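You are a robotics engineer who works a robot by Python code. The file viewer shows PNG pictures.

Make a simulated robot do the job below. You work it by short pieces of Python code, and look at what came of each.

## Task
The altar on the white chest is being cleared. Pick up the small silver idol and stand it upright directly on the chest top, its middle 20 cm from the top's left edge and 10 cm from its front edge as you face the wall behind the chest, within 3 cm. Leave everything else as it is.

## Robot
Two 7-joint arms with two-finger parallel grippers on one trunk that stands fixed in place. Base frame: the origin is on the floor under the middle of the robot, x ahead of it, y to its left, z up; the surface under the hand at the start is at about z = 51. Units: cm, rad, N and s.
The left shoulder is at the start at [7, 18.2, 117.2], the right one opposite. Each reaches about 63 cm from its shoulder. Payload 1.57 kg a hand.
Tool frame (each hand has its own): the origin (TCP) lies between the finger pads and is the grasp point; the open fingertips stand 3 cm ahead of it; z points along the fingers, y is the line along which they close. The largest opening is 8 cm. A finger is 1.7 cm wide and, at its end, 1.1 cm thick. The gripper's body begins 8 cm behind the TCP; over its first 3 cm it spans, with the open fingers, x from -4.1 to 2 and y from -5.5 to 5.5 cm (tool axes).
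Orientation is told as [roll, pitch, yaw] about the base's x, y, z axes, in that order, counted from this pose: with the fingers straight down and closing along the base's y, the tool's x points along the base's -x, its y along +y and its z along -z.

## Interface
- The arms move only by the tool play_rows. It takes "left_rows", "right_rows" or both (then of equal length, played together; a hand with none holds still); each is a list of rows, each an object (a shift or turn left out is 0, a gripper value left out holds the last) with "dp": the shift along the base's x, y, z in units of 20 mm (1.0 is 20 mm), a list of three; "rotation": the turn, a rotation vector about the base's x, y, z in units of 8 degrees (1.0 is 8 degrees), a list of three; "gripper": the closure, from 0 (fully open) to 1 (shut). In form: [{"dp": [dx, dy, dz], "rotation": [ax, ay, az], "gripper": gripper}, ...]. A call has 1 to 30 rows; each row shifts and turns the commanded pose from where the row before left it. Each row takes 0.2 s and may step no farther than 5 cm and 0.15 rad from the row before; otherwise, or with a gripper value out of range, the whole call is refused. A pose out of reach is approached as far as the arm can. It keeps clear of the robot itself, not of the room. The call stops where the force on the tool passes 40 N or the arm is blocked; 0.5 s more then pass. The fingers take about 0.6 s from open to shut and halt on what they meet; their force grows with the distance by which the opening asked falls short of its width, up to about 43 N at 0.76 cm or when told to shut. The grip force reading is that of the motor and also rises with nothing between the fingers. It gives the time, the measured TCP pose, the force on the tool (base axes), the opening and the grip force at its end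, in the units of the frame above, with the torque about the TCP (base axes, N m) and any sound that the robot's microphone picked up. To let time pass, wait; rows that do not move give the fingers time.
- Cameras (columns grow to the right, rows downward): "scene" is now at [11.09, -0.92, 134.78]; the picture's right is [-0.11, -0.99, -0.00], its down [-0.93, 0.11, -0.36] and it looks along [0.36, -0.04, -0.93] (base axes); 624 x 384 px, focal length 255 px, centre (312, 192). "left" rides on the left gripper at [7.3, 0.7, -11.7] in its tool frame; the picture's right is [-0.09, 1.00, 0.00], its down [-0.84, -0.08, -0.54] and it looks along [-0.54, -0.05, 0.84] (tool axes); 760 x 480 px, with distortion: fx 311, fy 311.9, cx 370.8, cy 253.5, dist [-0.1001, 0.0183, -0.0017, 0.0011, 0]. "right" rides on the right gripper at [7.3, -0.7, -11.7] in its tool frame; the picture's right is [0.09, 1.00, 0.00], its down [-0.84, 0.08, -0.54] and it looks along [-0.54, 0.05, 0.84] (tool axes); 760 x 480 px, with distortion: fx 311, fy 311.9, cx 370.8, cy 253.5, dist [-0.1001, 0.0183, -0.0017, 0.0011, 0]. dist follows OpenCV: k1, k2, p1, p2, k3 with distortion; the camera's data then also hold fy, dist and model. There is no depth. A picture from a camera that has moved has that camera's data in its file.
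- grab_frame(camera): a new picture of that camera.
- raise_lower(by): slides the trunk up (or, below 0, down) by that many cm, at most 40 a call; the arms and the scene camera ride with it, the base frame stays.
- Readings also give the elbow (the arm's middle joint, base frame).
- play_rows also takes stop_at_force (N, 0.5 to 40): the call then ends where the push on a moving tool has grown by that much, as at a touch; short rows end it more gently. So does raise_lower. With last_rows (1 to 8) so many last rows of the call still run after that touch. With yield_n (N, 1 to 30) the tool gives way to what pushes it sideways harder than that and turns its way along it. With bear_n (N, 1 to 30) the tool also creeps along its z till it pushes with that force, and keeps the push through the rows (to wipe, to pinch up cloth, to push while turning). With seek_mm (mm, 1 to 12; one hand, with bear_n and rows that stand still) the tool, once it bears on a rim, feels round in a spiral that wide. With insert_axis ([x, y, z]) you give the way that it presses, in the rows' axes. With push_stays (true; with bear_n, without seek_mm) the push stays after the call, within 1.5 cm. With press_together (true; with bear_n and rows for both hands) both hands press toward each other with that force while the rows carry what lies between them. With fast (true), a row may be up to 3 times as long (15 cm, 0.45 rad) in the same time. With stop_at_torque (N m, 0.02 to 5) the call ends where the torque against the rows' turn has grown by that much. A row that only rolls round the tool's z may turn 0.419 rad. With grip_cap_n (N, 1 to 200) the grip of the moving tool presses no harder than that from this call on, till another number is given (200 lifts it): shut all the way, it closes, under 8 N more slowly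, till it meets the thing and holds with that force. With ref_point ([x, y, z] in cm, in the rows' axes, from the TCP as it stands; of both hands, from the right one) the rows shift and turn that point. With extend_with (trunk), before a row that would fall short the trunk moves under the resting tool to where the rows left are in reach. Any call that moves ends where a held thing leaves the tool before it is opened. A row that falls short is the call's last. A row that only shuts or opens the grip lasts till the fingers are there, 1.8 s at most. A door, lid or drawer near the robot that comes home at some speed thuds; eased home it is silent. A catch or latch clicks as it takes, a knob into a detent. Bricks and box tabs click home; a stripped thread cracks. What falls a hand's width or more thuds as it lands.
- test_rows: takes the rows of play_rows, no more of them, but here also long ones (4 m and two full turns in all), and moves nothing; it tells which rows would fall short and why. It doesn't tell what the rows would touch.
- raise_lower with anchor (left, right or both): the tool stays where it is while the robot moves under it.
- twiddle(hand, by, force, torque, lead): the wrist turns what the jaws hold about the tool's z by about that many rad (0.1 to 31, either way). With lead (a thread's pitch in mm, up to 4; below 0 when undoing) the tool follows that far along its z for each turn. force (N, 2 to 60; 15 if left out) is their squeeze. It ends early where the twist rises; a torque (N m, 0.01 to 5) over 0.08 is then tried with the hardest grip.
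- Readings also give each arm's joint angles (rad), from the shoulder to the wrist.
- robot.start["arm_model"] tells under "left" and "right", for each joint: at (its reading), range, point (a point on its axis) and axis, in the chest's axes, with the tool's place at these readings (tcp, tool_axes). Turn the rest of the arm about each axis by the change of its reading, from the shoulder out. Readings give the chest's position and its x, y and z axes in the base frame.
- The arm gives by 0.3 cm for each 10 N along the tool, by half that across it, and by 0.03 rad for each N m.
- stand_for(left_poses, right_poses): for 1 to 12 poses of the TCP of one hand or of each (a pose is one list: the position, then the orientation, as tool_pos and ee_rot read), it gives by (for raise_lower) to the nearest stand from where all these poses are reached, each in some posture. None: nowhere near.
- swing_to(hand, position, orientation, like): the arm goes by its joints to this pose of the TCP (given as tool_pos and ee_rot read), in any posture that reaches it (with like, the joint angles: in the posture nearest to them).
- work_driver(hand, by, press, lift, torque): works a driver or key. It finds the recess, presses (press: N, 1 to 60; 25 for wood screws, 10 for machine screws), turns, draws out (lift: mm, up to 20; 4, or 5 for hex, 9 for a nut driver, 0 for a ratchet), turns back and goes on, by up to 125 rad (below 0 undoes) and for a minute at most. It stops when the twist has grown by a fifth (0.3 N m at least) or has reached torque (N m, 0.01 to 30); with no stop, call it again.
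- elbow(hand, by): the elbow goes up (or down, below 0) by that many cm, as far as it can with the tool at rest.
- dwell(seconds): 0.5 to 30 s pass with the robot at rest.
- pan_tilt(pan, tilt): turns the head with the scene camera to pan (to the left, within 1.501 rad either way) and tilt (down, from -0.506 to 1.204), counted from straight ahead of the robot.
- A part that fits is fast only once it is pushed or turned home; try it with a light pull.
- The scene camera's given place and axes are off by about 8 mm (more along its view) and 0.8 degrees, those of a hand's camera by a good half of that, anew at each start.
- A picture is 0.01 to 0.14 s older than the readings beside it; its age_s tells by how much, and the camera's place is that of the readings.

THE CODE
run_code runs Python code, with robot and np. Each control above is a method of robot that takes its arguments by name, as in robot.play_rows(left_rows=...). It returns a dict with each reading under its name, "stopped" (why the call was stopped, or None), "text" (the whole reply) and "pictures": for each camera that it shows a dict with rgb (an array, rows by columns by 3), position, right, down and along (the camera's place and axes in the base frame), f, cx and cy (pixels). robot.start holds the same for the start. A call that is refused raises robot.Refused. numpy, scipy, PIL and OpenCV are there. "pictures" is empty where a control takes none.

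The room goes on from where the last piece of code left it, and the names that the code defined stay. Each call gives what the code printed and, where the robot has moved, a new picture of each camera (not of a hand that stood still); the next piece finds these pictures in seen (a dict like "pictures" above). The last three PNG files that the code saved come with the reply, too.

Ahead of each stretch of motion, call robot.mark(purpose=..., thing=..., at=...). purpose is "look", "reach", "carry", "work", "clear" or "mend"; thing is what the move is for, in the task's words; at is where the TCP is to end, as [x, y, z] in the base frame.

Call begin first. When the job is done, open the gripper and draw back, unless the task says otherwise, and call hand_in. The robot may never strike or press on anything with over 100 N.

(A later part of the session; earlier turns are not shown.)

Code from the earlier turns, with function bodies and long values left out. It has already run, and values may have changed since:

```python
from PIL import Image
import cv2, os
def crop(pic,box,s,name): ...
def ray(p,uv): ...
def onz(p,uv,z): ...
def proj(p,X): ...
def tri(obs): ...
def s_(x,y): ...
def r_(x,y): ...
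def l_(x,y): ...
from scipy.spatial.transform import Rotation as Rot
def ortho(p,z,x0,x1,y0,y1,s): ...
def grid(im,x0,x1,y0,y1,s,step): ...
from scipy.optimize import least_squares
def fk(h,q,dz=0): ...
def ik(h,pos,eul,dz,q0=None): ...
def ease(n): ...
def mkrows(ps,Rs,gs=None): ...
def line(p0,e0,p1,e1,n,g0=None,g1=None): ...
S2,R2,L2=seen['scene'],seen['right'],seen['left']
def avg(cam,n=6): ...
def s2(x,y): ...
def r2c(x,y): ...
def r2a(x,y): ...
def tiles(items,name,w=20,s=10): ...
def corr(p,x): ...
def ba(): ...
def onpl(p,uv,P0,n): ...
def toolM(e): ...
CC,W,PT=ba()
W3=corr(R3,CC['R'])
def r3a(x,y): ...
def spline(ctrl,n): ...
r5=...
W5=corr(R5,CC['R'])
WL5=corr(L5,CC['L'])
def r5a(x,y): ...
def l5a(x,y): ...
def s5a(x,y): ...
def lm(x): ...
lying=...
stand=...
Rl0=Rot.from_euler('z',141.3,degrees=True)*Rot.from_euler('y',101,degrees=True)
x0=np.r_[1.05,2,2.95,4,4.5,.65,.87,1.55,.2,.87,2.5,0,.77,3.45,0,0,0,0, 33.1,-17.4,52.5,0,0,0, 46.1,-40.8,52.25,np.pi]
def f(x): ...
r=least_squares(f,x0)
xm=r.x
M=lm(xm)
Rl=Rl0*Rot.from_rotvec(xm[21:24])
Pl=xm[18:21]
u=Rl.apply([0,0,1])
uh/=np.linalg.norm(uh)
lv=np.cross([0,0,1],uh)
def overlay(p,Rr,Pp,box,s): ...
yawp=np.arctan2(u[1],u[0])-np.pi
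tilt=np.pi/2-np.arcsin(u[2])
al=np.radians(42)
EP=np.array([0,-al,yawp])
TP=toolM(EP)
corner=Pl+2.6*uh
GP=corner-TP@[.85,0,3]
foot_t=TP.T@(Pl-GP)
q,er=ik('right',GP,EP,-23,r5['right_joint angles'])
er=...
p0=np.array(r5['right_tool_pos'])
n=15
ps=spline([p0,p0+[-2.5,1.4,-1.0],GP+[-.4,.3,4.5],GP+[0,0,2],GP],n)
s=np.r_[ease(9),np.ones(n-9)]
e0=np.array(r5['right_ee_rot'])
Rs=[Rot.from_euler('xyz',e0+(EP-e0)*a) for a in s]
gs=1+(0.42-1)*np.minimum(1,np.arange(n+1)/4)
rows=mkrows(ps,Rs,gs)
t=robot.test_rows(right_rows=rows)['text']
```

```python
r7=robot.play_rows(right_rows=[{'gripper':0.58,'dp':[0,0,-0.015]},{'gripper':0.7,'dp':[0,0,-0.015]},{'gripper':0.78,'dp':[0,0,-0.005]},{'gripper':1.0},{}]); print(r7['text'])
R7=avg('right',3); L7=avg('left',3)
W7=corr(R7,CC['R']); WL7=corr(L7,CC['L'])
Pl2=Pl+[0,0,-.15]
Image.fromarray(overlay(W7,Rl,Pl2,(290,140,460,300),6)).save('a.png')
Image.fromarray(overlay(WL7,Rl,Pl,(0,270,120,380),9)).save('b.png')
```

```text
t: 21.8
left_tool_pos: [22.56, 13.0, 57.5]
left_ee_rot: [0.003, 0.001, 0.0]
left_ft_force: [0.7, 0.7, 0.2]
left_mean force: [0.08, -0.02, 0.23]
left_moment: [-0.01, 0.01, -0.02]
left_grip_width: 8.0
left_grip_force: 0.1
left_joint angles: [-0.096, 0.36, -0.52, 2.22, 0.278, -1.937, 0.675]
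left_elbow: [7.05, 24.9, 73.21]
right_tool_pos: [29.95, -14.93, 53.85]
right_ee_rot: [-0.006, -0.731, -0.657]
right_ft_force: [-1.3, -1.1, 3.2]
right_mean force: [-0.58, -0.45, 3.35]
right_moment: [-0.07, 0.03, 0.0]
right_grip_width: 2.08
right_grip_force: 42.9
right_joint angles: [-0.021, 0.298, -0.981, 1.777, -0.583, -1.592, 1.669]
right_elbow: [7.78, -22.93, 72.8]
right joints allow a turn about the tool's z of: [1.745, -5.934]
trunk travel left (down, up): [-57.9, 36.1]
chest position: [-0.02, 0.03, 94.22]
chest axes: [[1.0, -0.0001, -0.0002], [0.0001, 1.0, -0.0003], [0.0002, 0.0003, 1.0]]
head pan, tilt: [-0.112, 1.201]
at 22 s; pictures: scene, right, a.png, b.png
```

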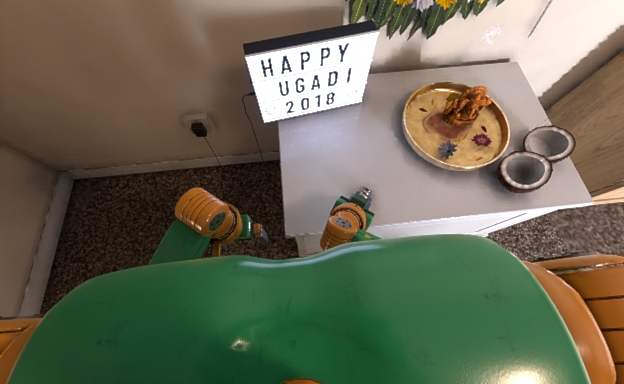

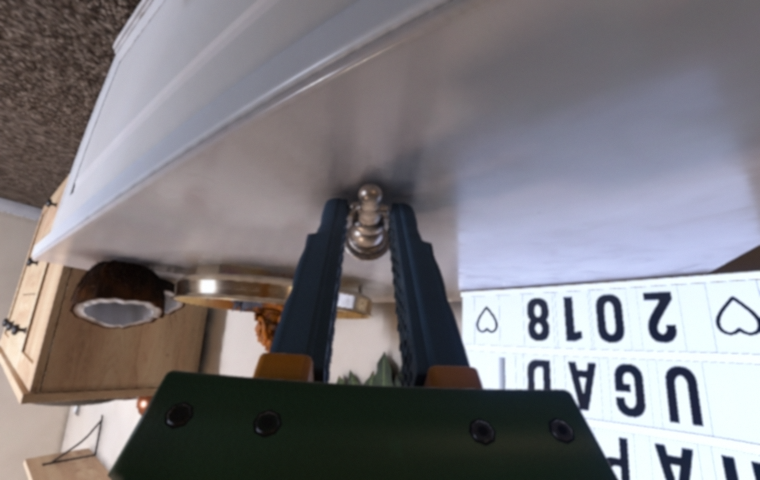

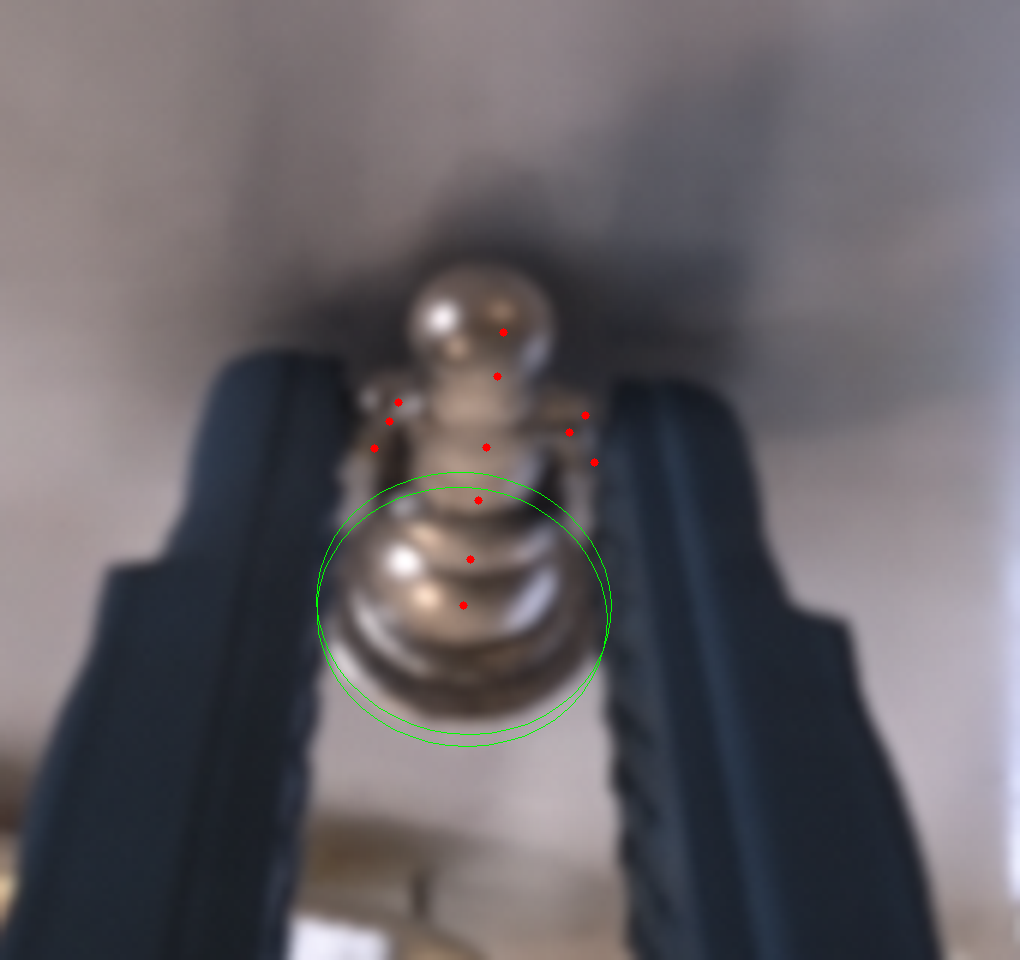

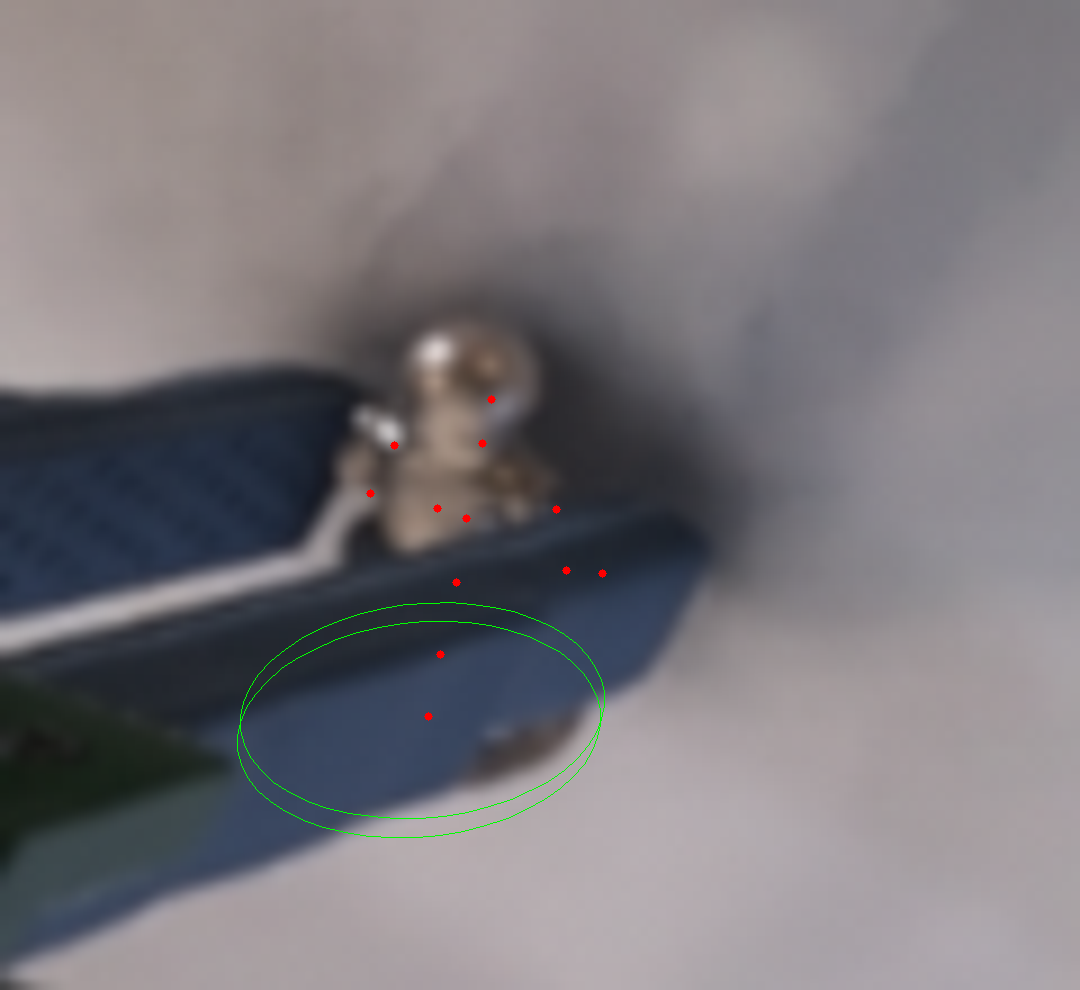

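```python
e0=np.array(r7['right_ee_rot']); p0=np.array(r7['right_tool_pos']); T0=toolM(e0)
foot_t=T0.T@(Pl2-p0); foot_t[1]=0.05
R_t=Rot.from_matrix(T0.T)*Rl
foot0=p0+T0@foot_t
EF=np.array([0,tilt+e0[1],-1.9]); goal=np.array([34.0,-15.8]); ZT=50.92
n=21
v=np.minimum(1,np.minimum(np.arange(1,n+1)/5,np.arange(n,0,-1)/5)); s=np.r_[0,np.cumsum(v)]/v.sum()
ps=[];Rs=[]
c0=foot0[2]-ZT-1.33*np.sin(tilt)
for i,a in enumerate(s):
    e=e0+(EF-e0)*a
    cl=np.interp(i,[0,1,2,3,5,15,n],[c0,c0+.25,c0+.55,c0+.75,1.1,1.1,0.7])
    foot=np.r_[foot0[:2]+(goal-foot0[:2])*a,ZT+1.33*np.sin(tilt*(1-a))+cl]
    ps.append(foot-toolM(e)@foot_t);Rs.append(Rot.from_euler('xyz',e))
rows=mkrows(ps,Rs); print(np.array(ps)[[0,1,2,3,10,-1]],max(np.linalg.norm(r['rotation']) for r in rows)*np.radians(8))
t=robot.test_rows(right_rows=rows+[{'dp':[0,0,-.6]}])['text']; print(t)
if 'every row' in t:
    robot.mark(purpose='carry',thing='small silver idol',at=(ps[-1]-[0,0,.7]).tolist())
    r8=robot.play_rows(right_rows=rows); print(r8['text'])
    R8=avg('right',1); L8=avg('left',1)
    W8=corr(R8,CC['R']); WL8=corr(L8,CC['L'])
    T=toolM(r8['right_ee_rot']); tp=np.array(r8['right_tool_pos'])
    Pn=tp+T@foot_t; Rn=Rot.from_matrix(T)*R_t; print(Pn,Rn.apply([0,0,1]))
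    Image.fromarray(overlay(W8,Rn,Pn,(290,140,460,300),6)).save('a.png')
    Image.fromarray(overlay(WL8,Rn,Pn,(0,300,120,410),9)).save('b.png')
```

```text
[[ 29.95 -14.93  53.85]
 [ 30.02 -14.88  54.19]
 [ 30.16 -14.8   54.66]
 [ 30.39 -14.69  55.11]
 [ 32.98 -15.08  57.03]
 [ 33.25 -17.85  55.29]] 0.12671269827210618
every row is in reach
t: 26.5
left_tool_pos: [22.61, 12.96, 57.5]
left_ee_rot: [0.003, 0.001, 0.0]
left_ft_force: [0.2, -0.3, 0.1]
left_moment: [-0.03, 0.01, -0.03]
left_grip_width: 8.0
left_grip_force: 0.0
left_joint angles: [-0.098, 0.361, -0.52, 2.222, 0.278, -1.939, 0.675]
left_elbow: [7.05, 24.9, 73.21]
right_tool_pos: [33.34, -17.93, 55.23]
right_ee_rot: [-0.009, 1.021, -1.916]
right_ft_force: [-0.2, -0.3, -0.2]
right_moment: [-0.04, 0.01, -0.02]
right_grip_width: 2.07
right_grip_force: 42.5
right_joint angles: [0.18, 0.154, 0.661, 1.079, 0.955, -1.716, 1.173]
right_elbow: [12.56, -22.98, 73.57]
right joints allow a turn about the tool's z of: [2.618, -4.189]
trunk travel left (down, up): [-57.9, 36.1]
chest position: [0.2, 0.03, 94.33]
chest axes: [[1.0, 0.0, -0.0014], [0.0, 1.0, 0.0005], [0.0014, -0.0005, 1.0]]
head pan, tilt: [-0.112, 1.201]
[ 34.09 -15.9   51.55] [0.01 0.   1.  ]
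at 26 s; pictures: scene, right, a.png, b.png
```

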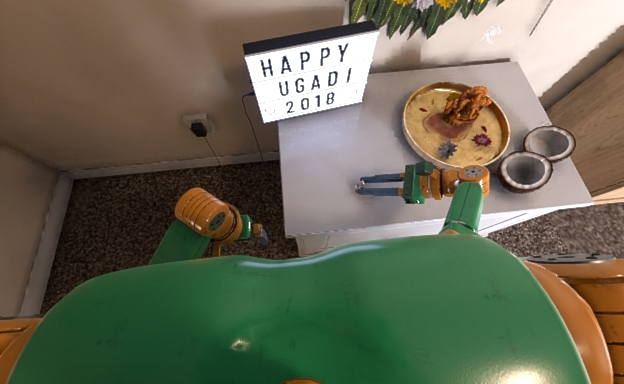

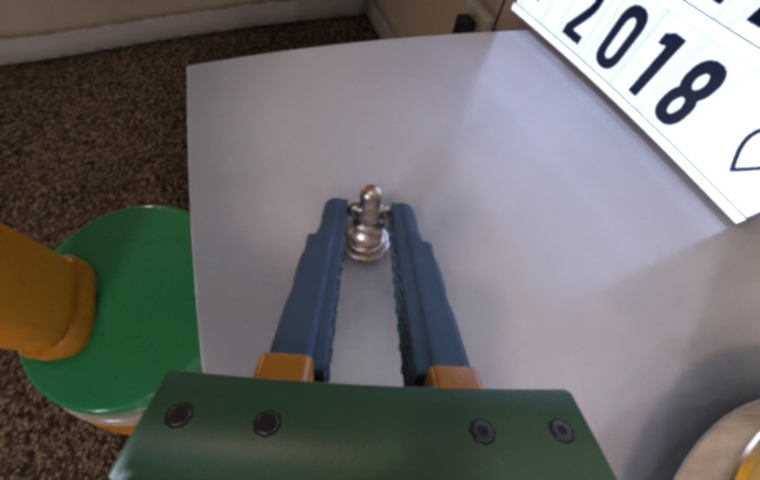

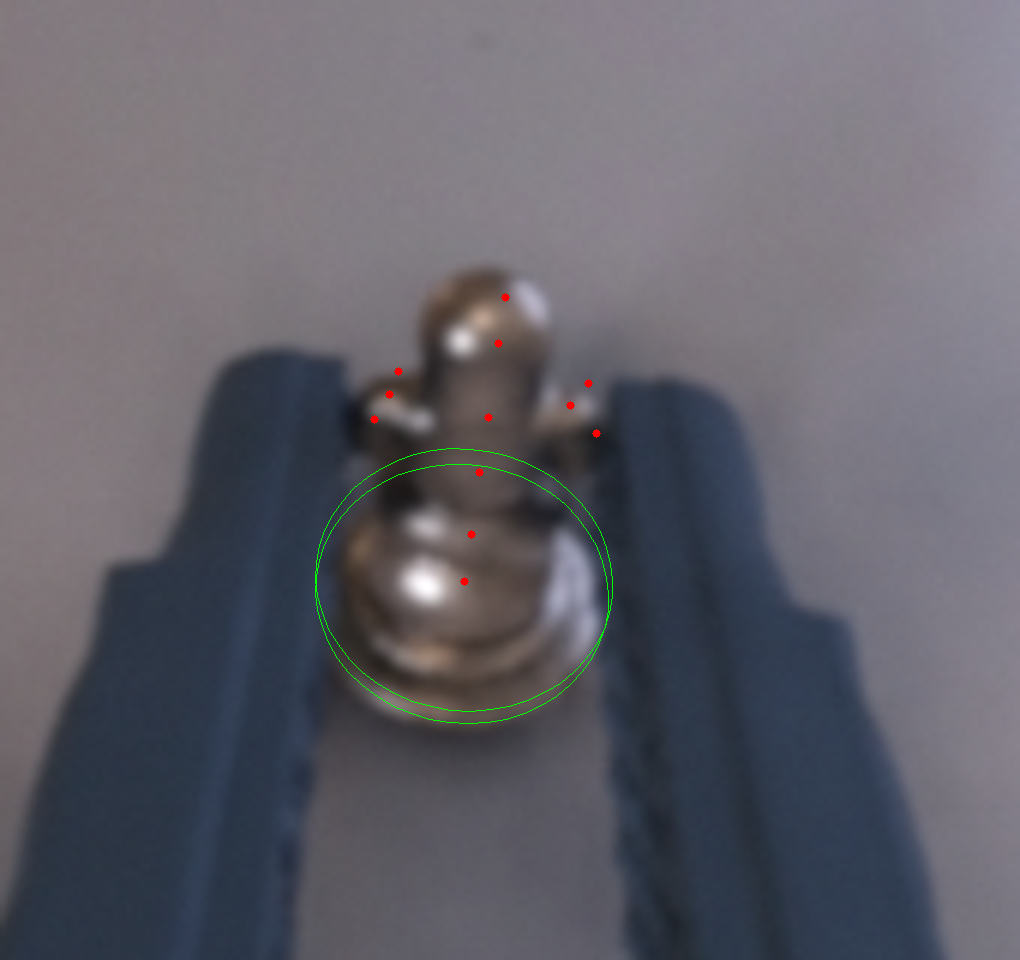

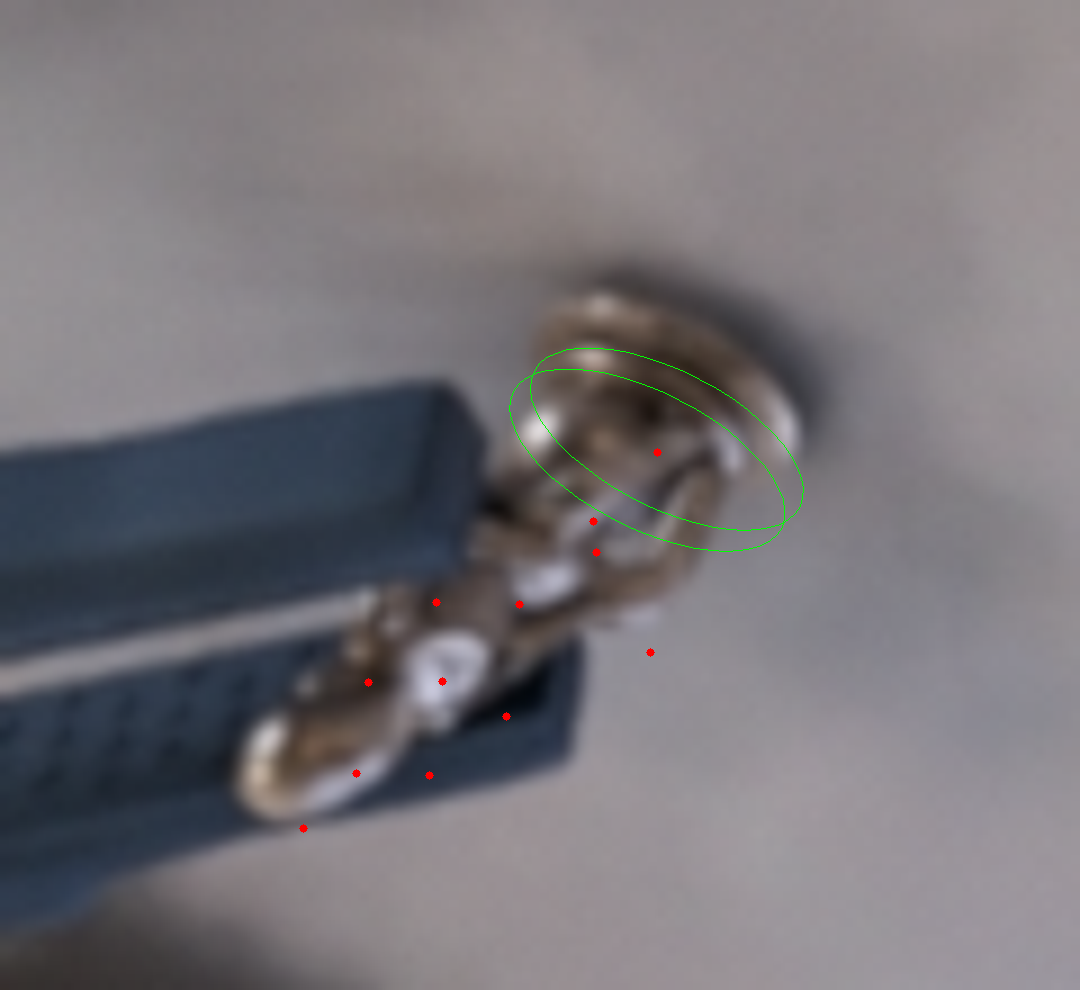

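```python
print('corner',onz(W8,(187,66),50.9),'front',onz(W8,(201,360),50.9),'left',onz(W8,(500,30.5),50.9))
robot.mark(purpose='carry',thing='small silver idol',at=[33.34,-17.93,54.8])
r9=robot.play_rows(right_rows=[{'dp':[0,0,-.05]}]*11,stop_at_force=2.5); print(r9['text'])
L9=avg('left',1); crop(L9,(0,300,120,410),9,'b.png')
```

```text
corner [24.24  3.85 50.9 ] front [ 24.2  -20.09  50.9 ] left [54.35  4.11 50.9 ]
t: 28.1
left_tool_pos: [22.61, 12.96, 57.5]
left_ee_rot: [0.003, 0.001, 0.0]
left_ft_force: [-0.5, -0.3, 0.2]
left_moment: [0.01, 0.01, 0.0]
left_grip_width: 8.0
left_grip_force: 0.1
left_joint angles: [-0.098, 0.36, -0.52, 2.222, 0.278, -1.939, 0.675]
left_elbow: [7.05, 24.9, 73.21]
right_tool_pos: [33.24, -17.84, 54.98]
right_ee_rot: [-0.009, 1.021, -1.914]
right_ft_force: [-0.5, 0.2, 1.2]
right_moment: [0.0, -0.02, 0.01]
right_grip_width: 2.07
right_grip_force: 42.0
right_joint angles: [0.183, 0.155, 0.66, 1.059, 0.955, -1.707, 1.161]
right_elbow: [12.93, -22.81, 73.5]
right joints allow a turn about the tool's z of: [2.618, -4.189]
trunk travel left (down, up): [-58.0, 36.0]
chest position: [0.19, 0.03, 94.33]
chest axes: [[1.0, 0.0, -0.0013], [0.0, 1.0, 0.0005], [0.0013, -0.0005, 1.0]]
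head pan, tilt: [-0.112, 1.201]
stopped in row 6 (right hand): the force on the tool changed by as much as was asked; the commanded pose now lies on the row's line, as far along as the tool got
at 28 s; pictures: scene, b.png
```

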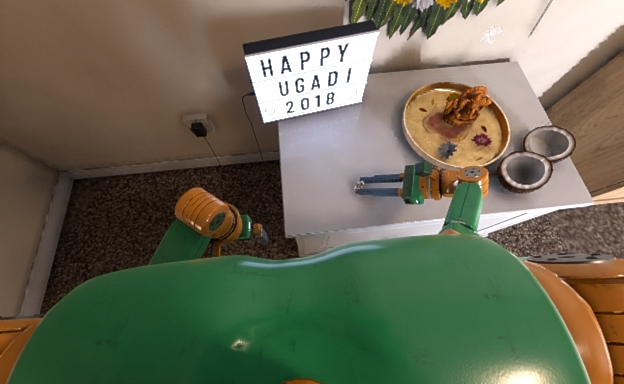

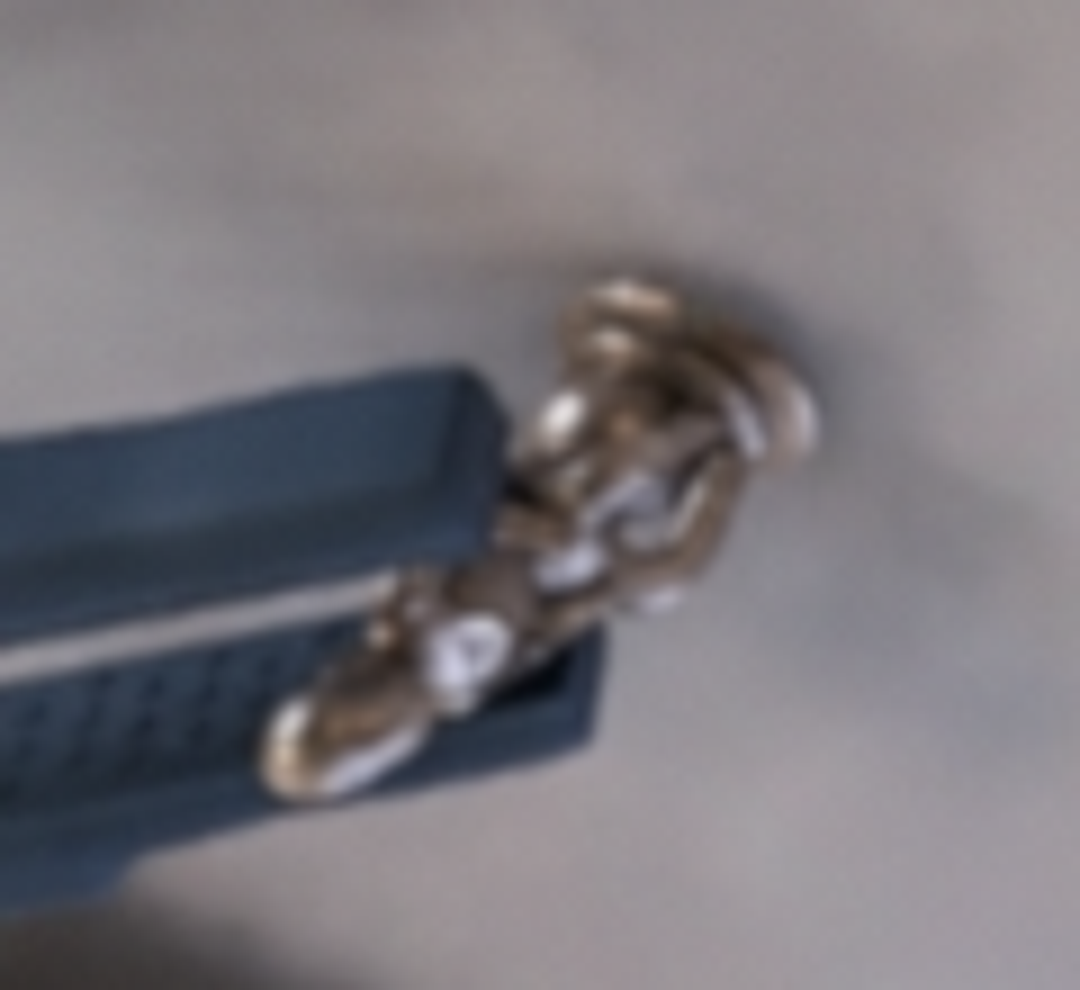

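```python
p0=np.array(r9['right_tool_pos']); zt=toolM(r9['right_ee_rot'])[:,2]
end=p0-5*zt+[0,0,7]
ps=spline([p0,p0-2.5*zt+[0,0,.5],p0-4.5*zt+[0,0,3],end],9)
back=mkrows(ps,[Rot.identity()]*10,np.maximum(0,0.4-0.1*np.arange(10)))
t=robot.test_rows(right_rows=back)['text']; print(t)
if 'every row' in t:
    robot.mark(purpose='clear',thing='small silver idol',at=end.tolist())
    r10=robot.play_rows(right_rows=[{'gripper':.76},{'gripper':.69},{'gripper':.6},{'gripper':.4}]+back); print(r10['text'])
    R10=avg('right',3); L10=avg('left',3); S10=avg('scene',3)
    crop(L10,(0,300,120,410),9,'a.png'); crop(R10,(300,80,440,220),7,'b.png')
    Image.fromarray(np.vstack([S2['rgb'][10:250,230:610],S10['rgb'][10:250,230:610]])).resize((950,1200),Image.BICUBIC).save('c.png')
```

```text
every row is in reach
t: 31.9
left_tool_pos: [22.61, 12.95, 57.5]
left_ee_rot: [0.003, 0.001, 0.0]
left_ft_force: [1.0, 0.6, -0.5]
left_moment: [-0.02, -0.02, -0.01]
left_grip_width: 8.0
left_grip_force: 0.1
left_joint angles: [-0.096, 0.36, -0.52, 2.222, 0.278, -1.941, 0.675]
left_elbow: [7.05, 24.9, 73.21]
right_tool_pos: [31.79, -21.91, 64.72]
right_ee_rot: [-0.013, 1.023, -1.919]
right_ft_force: [-0.1, -0.4, 0.2]
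right_moment: [0.01, -0.03, 0.04]
right_grip_width: 8.01
right_grip_force: 0.0
right_joint angles: [-0.003, 0.408, 0.546, 1.517, 1.395, -1.815, 1.609]
right_elbow: [8.94, -28.13, 74.54]
right joints allow a turn about the tool's z of: [1.396, -4.538]
trunk travel left (down, up): [-58.0, 36.0]
chest position: [0.18, 0.01, 94.3]
chest axes: [[1.0, 0.0, -0.0012], [0.0, 1.0, 0.0007], [0.0012, -0.0007, 1.0]]
head pan, tilt: [-0.112, 1.201]
at 32 s; pictures: scene, right, a.png, b.png, c.png
```

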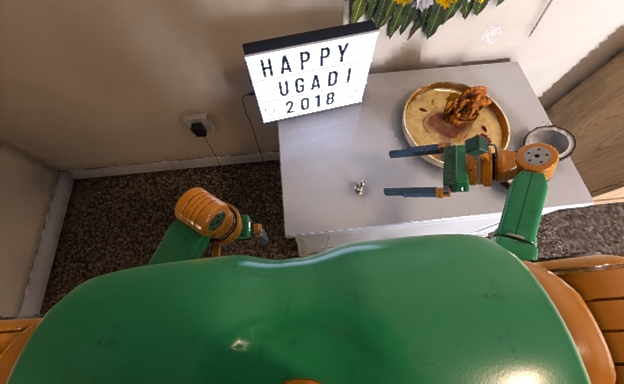

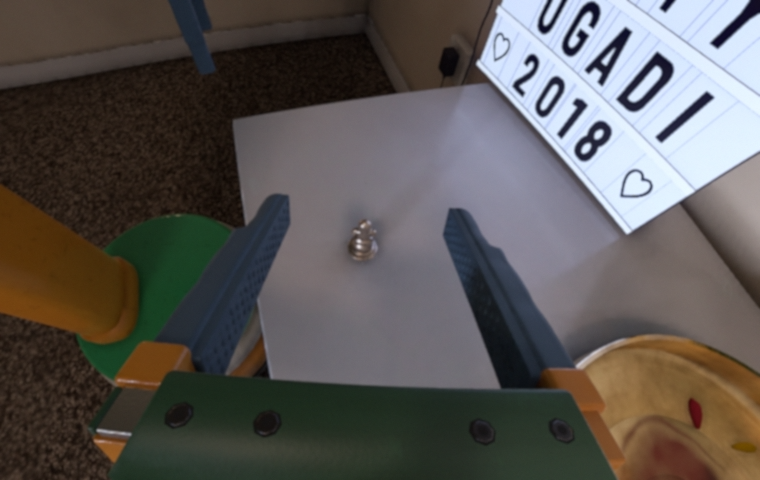

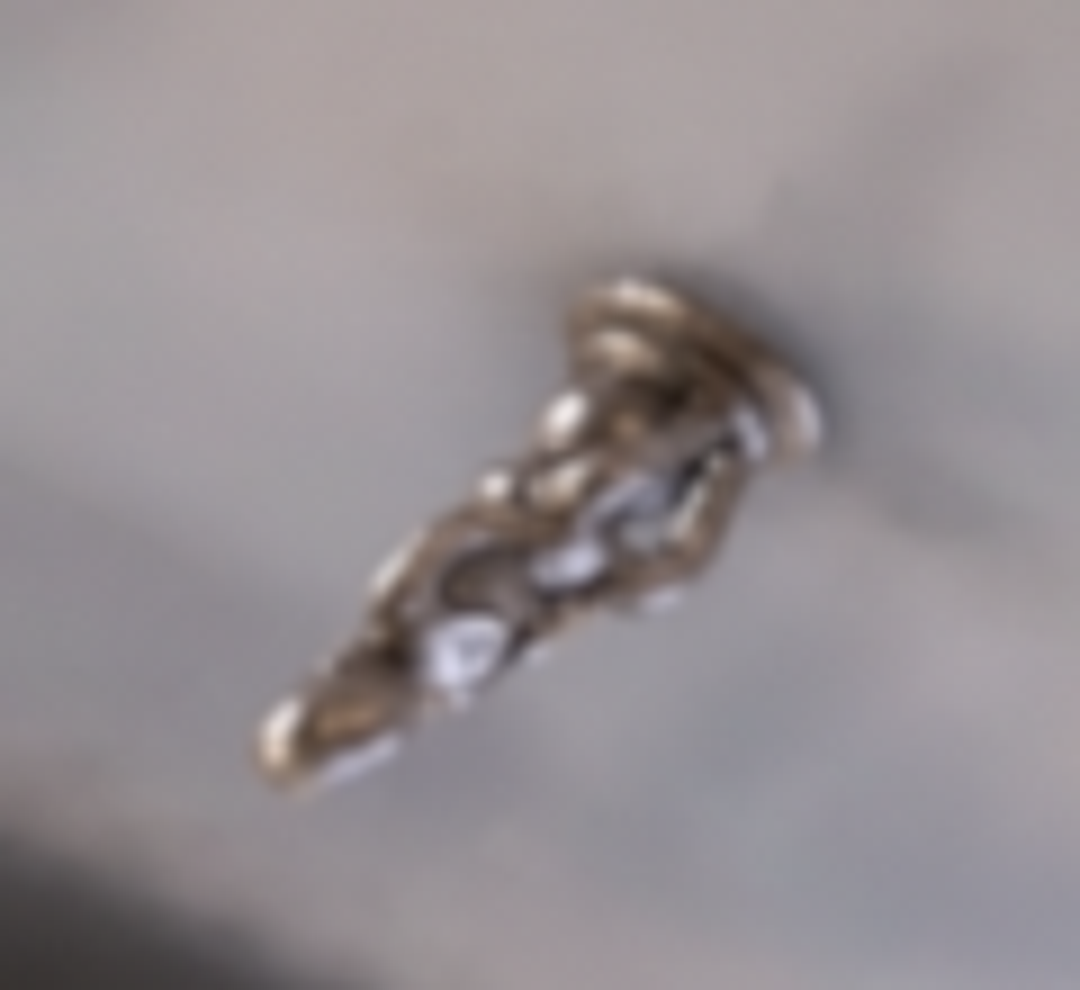

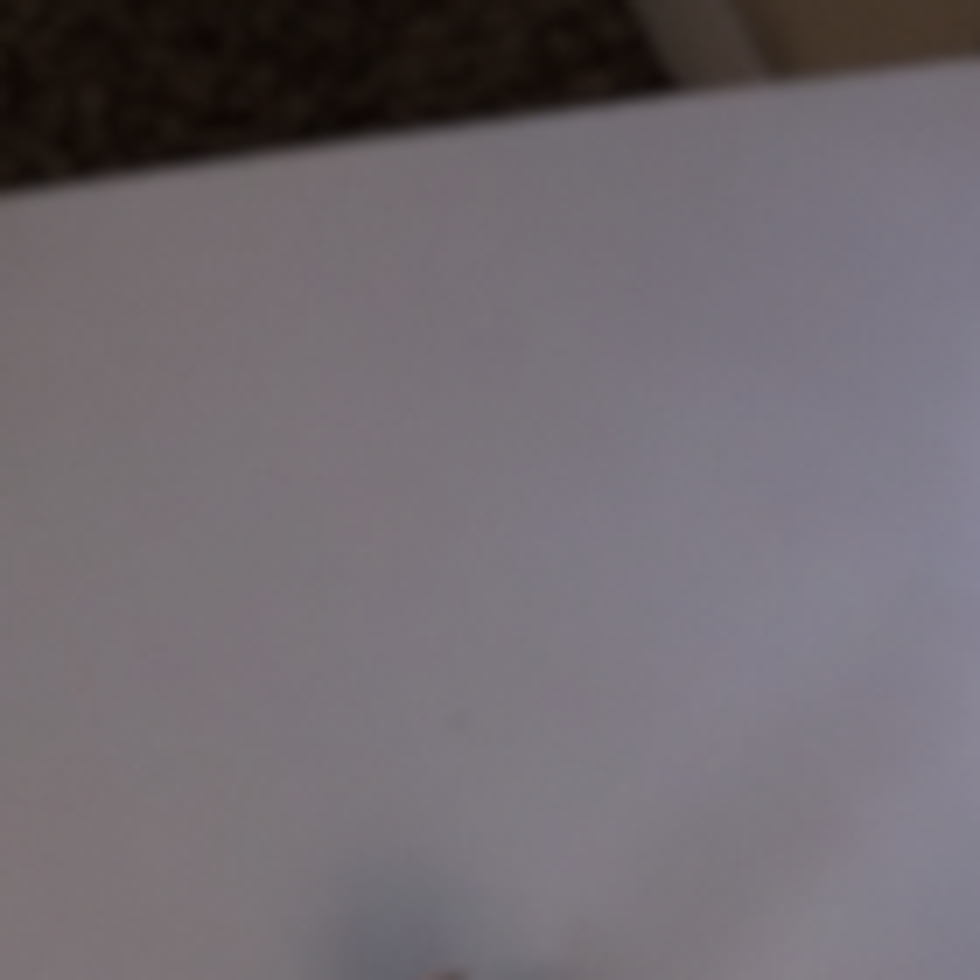

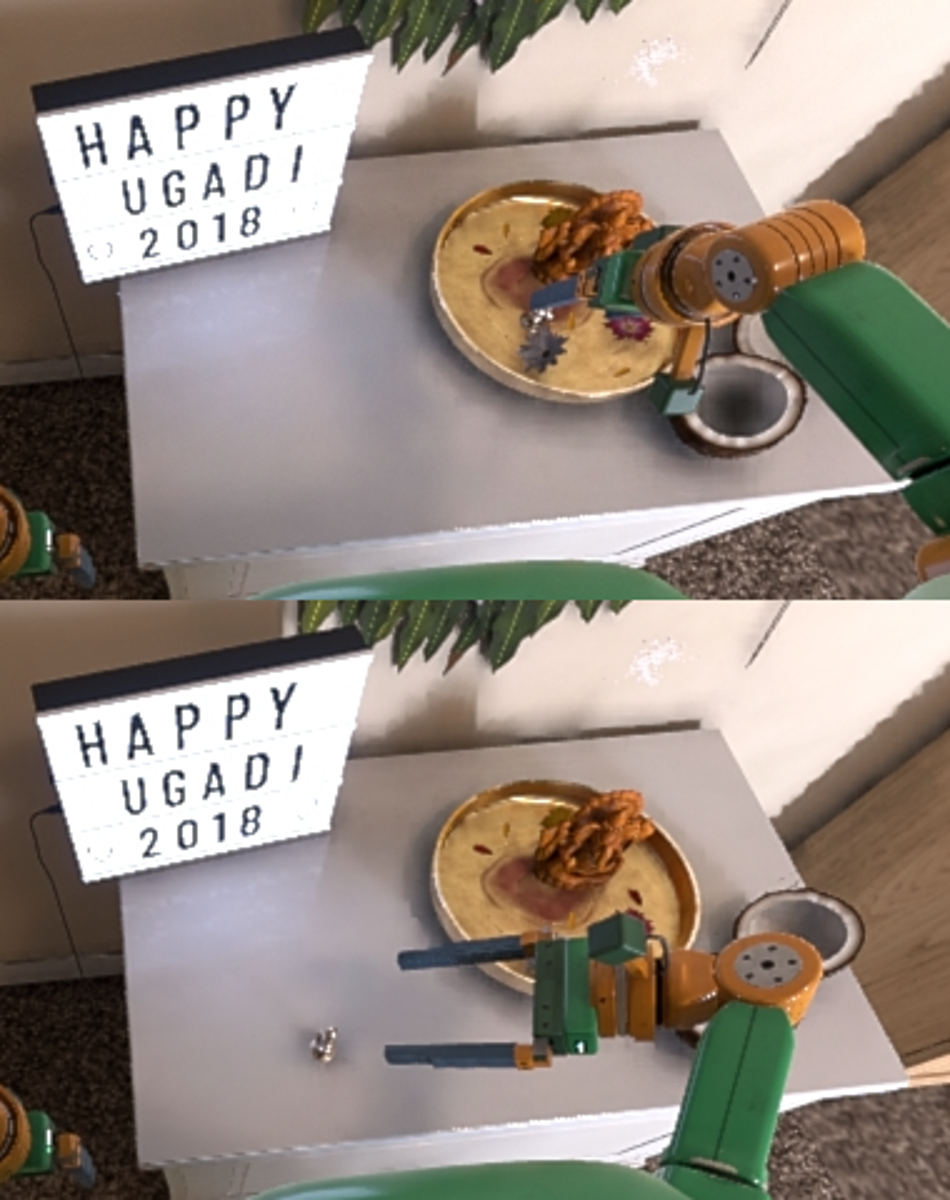

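```python
W10=corr(R10,CC['R']); WL10=corr(L10,CC['L'])
for nm,p,f_,c_ in (('right',W10,(363,248),(233,120)),('left',WL10,(693/9-.5,300+375/9-.5),None)):
    F=onz(p,f_,51.05); C=onz(p,c_,50.9) if c_ else PT['FL']
    print(nm,F,'from front',round(F[0]-C[0],1),'from left',round(C[1]-F[1],1))
print('crown',tri([(W10,(365,225)),(WL10,(312/9-.5,300+745/9-.5))]))
```

```text
right [ 34.04 -15.73  51.05] from front 10.1 from left 19.9
left [ 33.66 -15.7   51.05] from front 9.7 from left 19.9
crown (array([ 33.81, -16.01,  55.58]), [0.13, 0.13])
at 32 s; pictures: none, as the robot has not moved
```

Request:
hand_in()

```text
Handed in.
```

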